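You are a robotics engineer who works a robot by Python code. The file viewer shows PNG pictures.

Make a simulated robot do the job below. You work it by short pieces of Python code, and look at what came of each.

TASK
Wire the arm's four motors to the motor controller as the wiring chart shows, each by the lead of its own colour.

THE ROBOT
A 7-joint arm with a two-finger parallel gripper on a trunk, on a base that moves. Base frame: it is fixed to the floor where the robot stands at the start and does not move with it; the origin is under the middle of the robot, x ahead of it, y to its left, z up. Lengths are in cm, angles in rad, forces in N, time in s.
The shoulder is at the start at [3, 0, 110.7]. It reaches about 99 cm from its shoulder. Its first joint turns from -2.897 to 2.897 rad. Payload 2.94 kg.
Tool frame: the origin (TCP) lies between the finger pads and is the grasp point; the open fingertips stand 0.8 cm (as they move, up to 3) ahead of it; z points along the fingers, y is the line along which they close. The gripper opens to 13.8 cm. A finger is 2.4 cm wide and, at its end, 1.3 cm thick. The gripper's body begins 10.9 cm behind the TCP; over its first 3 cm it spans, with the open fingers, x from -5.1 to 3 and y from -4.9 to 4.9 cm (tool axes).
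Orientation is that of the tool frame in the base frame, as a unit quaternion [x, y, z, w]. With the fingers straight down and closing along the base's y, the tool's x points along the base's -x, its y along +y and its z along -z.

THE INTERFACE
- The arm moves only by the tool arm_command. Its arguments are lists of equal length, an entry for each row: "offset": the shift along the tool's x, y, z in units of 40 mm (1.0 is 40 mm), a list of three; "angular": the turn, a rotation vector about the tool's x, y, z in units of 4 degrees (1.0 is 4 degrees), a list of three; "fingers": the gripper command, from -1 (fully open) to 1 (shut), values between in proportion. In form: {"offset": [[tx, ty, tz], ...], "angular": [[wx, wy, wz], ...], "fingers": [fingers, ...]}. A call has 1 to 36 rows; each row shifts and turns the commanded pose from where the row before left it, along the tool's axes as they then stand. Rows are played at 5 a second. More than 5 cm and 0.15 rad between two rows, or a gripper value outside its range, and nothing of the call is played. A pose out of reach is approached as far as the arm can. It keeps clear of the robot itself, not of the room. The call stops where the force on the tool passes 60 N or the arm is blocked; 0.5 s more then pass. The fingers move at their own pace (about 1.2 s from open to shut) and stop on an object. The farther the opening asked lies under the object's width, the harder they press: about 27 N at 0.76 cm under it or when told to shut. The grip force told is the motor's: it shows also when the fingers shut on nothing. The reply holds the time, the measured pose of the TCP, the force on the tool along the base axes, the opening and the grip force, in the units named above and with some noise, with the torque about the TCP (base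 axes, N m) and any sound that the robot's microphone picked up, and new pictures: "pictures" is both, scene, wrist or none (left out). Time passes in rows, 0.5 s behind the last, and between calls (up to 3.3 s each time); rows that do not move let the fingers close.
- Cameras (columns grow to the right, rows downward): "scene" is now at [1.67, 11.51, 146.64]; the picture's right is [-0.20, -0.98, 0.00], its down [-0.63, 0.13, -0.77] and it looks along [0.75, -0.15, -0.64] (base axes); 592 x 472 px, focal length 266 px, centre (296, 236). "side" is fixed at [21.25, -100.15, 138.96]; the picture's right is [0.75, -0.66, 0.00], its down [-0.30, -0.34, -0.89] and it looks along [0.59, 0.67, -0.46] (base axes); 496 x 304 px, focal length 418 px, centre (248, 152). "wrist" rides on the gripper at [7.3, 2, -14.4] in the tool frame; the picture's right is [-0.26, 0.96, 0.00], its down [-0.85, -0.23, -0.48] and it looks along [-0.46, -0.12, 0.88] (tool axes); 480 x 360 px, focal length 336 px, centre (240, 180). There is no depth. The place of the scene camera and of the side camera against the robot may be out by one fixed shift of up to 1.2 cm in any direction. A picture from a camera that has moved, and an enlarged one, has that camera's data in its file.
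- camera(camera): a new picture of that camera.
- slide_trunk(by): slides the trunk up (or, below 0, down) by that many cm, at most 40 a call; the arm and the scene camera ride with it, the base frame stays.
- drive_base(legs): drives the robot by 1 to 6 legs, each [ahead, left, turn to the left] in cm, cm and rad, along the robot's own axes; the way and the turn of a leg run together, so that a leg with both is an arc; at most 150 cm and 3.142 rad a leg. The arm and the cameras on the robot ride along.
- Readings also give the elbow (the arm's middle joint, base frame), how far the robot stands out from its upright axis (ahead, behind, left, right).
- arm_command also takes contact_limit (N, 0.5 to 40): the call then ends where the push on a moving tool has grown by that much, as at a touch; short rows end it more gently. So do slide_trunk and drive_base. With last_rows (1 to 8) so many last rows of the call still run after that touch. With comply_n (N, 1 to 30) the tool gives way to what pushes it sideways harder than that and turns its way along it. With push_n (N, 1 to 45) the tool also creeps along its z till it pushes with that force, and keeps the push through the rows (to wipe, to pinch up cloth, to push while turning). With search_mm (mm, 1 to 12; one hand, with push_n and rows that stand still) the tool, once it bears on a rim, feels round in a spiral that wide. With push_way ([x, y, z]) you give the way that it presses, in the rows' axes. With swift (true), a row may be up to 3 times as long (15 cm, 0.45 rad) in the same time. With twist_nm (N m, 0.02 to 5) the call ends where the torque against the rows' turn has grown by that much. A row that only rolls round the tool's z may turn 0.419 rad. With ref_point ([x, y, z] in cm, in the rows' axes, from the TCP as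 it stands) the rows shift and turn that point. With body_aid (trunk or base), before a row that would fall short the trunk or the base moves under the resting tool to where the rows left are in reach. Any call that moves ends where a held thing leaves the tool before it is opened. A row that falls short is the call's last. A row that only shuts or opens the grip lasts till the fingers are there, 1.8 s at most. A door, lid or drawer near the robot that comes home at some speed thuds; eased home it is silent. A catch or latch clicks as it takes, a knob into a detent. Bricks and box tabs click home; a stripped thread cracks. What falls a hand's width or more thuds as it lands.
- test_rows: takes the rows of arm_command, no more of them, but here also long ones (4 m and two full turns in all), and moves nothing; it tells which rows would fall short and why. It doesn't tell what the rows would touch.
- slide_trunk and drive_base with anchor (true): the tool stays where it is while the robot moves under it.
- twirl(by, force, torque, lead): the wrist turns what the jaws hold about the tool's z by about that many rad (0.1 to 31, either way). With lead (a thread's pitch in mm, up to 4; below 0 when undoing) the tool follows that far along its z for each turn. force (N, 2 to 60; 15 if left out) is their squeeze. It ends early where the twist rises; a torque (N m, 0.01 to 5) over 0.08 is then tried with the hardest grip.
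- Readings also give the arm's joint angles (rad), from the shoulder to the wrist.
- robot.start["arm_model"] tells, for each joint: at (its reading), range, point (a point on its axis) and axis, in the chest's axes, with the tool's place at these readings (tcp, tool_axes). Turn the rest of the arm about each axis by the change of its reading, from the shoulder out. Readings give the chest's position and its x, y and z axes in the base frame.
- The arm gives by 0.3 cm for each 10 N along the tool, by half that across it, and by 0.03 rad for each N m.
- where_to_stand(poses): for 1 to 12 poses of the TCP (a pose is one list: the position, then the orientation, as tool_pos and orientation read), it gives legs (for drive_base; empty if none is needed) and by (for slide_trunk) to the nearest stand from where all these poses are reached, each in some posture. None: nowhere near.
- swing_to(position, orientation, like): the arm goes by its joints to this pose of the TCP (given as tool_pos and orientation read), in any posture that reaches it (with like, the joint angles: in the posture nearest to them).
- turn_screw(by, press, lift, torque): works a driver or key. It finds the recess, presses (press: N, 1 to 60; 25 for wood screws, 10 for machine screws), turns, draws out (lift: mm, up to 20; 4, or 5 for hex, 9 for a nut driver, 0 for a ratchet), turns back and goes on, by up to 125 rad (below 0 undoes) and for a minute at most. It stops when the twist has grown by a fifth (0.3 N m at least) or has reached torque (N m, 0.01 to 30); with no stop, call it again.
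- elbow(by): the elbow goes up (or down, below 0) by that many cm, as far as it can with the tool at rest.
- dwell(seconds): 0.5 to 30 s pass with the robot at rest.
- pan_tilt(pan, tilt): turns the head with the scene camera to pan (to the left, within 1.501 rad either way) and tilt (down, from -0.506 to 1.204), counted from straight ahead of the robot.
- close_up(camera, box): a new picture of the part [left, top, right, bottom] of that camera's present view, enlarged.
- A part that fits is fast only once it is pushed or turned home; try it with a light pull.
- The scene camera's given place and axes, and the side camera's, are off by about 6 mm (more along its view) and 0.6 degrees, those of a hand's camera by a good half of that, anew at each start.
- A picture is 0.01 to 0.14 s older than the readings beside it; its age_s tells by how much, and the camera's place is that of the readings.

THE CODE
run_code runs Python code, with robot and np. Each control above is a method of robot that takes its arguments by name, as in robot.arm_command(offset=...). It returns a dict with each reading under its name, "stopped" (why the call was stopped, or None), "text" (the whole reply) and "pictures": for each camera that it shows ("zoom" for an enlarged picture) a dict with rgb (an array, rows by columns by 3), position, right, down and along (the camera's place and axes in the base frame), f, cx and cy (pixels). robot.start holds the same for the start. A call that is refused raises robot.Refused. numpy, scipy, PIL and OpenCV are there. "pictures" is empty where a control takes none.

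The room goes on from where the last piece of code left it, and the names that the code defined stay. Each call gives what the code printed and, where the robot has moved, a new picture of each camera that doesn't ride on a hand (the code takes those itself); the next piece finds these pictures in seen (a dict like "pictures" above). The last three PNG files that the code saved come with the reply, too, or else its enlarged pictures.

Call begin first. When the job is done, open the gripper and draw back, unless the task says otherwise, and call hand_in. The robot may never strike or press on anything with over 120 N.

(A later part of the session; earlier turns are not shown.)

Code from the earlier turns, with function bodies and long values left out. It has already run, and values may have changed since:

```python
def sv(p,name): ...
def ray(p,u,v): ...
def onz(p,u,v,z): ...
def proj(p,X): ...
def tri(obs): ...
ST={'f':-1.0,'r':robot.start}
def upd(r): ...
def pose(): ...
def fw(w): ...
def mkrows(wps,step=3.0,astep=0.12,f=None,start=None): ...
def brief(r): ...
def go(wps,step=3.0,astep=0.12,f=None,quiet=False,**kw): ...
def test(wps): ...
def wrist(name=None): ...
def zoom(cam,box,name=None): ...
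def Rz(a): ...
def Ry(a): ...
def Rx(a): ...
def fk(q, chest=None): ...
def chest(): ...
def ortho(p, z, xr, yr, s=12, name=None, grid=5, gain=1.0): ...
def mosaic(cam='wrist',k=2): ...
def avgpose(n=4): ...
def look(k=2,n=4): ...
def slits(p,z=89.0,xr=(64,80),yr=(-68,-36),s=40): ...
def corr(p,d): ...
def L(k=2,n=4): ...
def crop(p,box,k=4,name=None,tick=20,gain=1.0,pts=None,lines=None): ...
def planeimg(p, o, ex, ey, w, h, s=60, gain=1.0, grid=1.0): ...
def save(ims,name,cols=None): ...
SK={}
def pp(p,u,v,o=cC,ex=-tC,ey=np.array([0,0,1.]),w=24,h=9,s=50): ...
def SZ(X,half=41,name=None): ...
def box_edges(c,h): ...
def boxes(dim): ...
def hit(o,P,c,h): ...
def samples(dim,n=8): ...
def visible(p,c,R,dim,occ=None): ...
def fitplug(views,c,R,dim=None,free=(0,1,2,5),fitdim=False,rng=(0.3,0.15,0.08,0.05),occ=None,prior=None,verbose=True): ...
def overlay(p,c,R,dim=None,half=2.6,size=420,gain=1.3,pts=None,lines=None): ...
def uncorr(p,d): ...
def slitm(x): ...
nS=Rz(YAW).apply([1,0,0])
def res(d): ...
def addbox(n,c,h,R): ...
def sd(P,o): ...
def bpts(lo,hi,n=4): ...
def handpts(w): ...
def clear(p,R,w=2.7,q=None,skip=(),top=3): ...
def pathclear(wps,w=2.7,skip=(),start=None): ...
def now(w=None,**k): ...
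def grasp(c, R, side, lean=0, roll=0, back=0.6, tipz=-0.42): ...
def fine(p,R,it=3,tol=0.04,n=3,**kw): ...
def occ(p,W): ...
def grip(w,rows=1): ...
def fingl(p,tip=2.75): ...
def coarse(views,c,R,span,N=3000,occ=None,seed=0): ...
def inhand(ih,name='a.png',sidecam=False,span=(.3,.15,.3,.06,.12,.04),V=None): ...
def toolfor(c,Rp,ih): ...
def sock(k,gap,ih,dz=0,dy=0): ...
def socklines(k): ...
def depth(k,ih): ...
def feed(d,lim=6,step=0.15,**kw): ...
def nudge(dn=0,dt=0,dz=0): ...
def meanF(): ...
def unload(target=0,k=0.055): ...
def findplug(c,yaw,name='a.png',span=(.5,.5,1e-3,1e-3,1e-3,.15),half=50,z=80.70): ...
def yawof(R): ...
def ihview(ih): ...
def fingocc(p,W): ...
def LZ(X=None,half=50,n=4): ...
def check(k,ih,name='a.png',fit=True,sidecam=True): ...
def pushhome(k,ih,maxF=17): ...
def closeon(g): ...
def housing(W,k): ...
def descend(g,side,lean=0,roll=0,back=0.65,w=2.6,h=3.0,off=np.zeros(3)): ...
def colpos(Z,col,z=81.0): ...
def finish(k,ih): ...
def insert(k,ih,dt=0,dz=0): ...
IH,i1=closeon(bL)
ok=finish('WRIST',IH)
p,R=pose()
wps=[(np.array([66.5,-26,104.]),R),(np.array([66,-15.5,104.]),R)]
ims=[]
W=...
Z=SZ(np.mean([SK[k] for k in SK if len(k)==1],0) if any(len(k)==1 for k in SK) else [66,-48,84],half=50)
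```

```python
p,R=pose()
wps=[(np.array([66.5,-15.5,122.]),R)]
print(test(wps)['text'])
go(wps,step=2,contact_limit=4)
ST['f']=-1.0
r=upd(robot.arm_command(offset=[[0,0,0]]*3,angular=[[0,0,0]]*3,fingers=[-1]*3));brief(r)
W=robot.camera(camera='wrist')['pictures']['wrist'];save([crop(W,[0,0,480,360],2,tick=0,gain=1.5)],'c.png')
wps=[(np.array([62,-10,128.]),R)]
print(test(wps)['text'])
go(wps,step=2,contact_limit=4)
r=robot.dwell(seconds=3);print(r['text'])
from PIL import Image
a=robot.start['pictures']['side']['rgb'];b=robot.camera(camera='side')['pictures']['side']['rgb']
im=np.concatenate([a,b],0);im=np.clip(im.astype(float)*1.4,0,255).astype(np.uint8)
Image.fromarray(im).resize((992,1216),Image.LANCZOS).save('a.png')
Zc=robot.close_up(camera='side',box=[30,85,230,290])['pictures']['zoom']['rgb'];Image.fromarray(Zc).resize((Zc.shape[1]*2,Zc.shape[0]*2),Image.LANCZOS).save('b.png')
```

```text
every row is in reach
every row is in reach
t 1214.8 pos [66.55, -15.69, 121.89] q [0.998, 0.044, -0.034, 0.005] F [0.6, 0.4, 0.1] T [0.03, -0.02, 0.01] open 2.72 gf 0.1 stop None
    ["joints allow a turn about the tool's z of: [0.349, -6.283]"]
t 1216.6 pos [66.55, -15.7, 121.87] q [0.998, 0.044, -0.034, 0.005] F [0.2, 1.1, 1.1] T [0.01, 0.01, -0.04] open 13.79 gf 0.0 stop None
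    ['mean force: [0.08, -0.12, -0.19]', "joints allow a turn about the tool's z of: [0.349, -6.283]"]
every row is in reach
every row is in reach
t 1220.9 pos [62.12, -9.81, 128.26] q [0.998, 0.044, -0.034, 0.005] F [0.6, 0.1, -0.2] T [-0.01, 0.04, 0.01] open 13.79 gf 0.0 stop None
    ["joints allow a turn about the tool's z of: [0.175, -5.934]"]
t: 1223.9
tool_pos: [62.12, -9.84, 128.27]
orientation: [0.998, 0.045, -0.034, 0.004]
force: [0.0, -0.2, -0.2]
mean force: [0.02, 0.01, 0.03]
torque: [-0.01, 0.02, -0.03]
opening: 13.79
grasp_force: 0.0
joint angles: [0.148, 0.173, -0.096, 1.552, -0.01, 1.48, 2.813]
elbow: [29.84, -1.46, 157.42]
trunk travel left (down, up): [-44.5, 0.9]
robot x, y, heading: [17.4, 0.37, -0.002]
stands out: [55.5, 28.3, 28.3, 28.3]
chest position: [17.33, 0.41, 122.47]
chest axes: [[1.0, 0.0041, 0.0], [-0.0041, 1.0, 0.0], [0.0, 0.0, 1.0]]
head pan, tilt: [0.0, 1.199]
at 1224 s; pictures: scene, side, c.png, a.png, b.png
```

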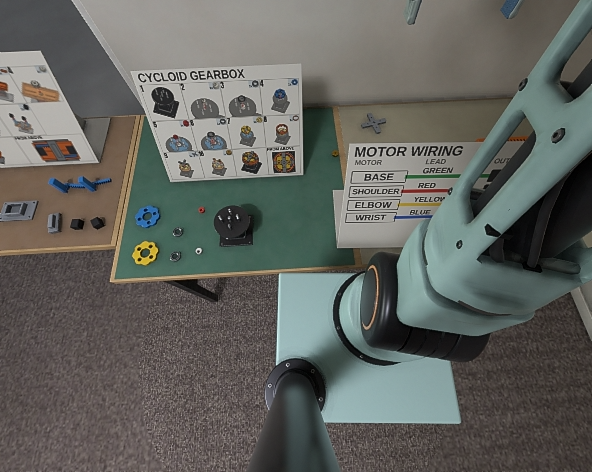

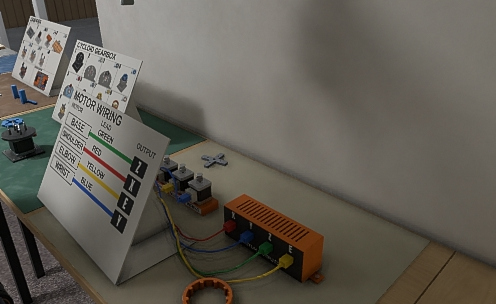

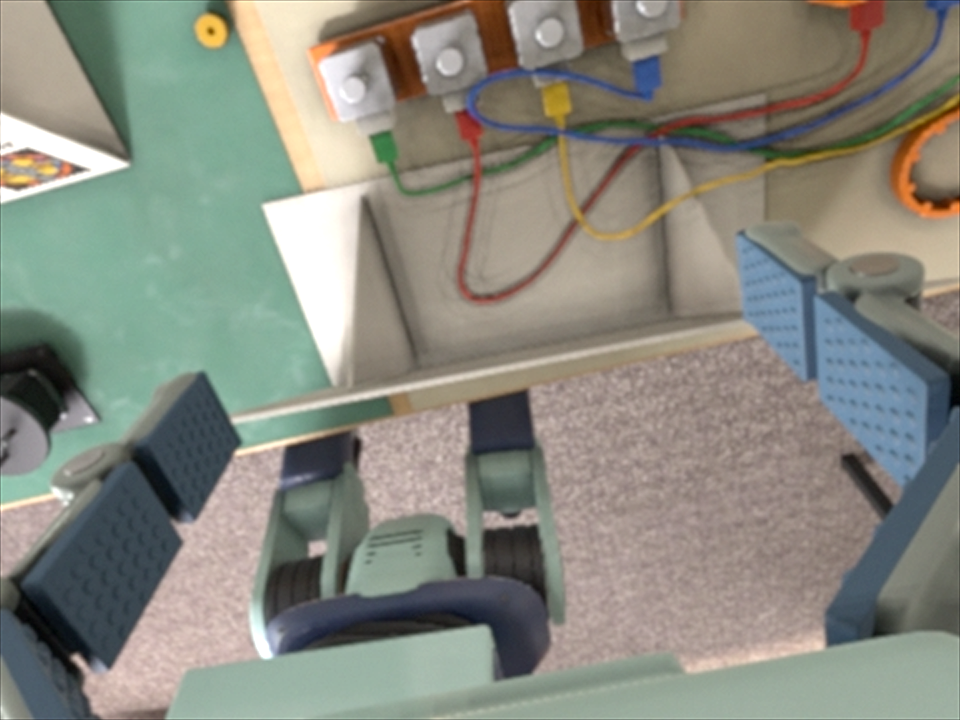

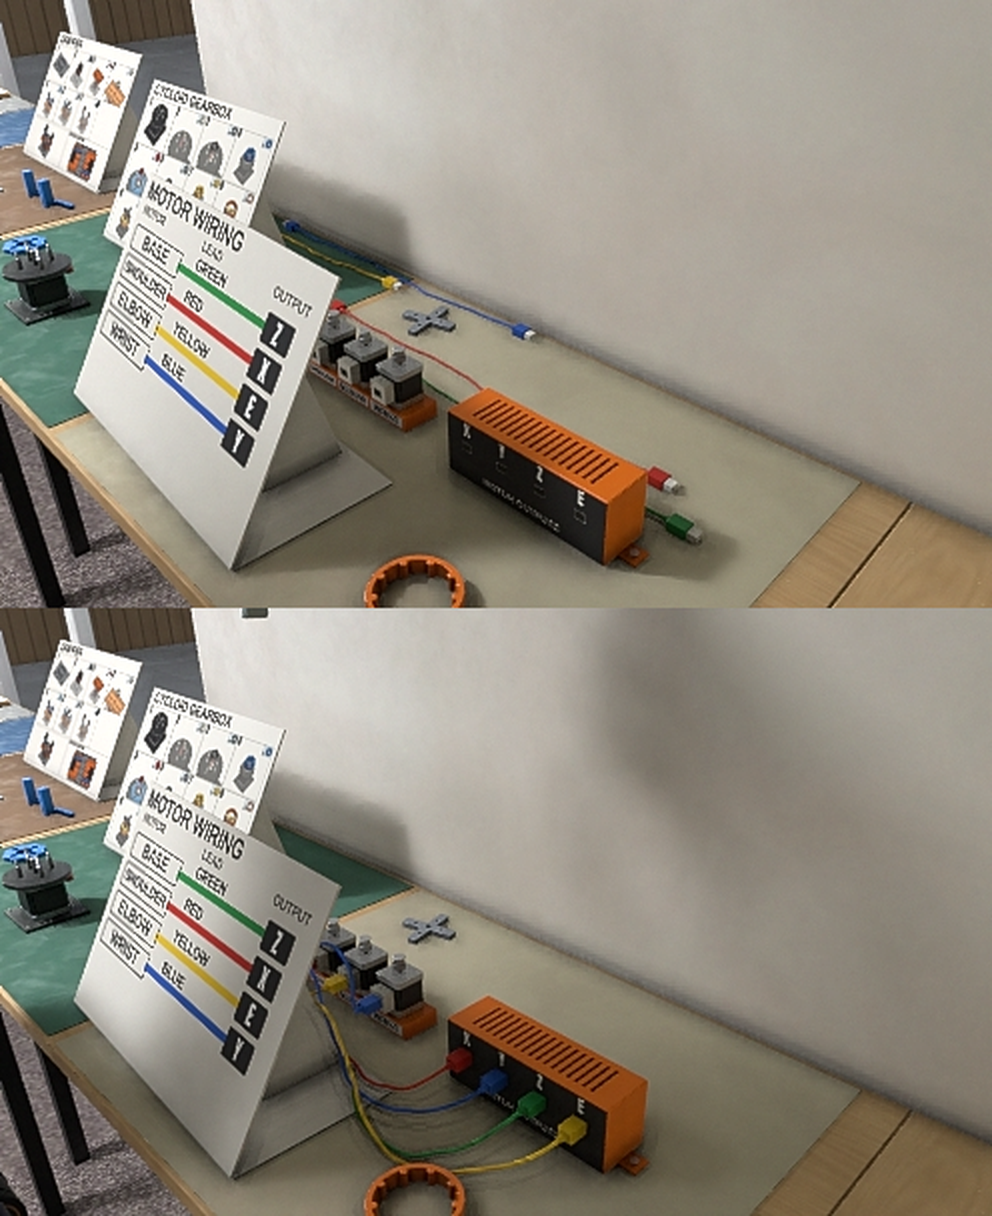

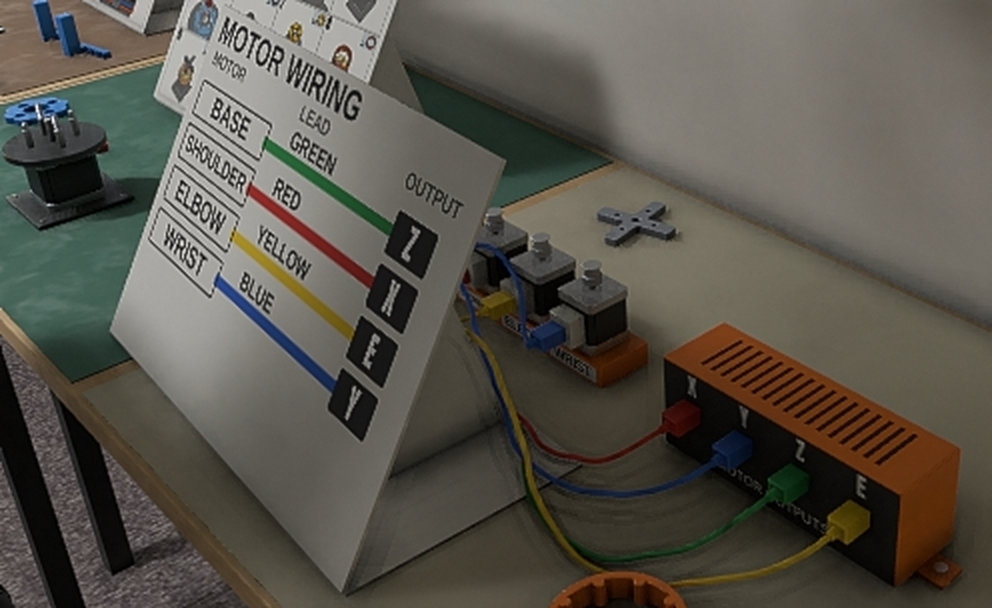

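Request:
hand_in()

```text
Handed in.
```

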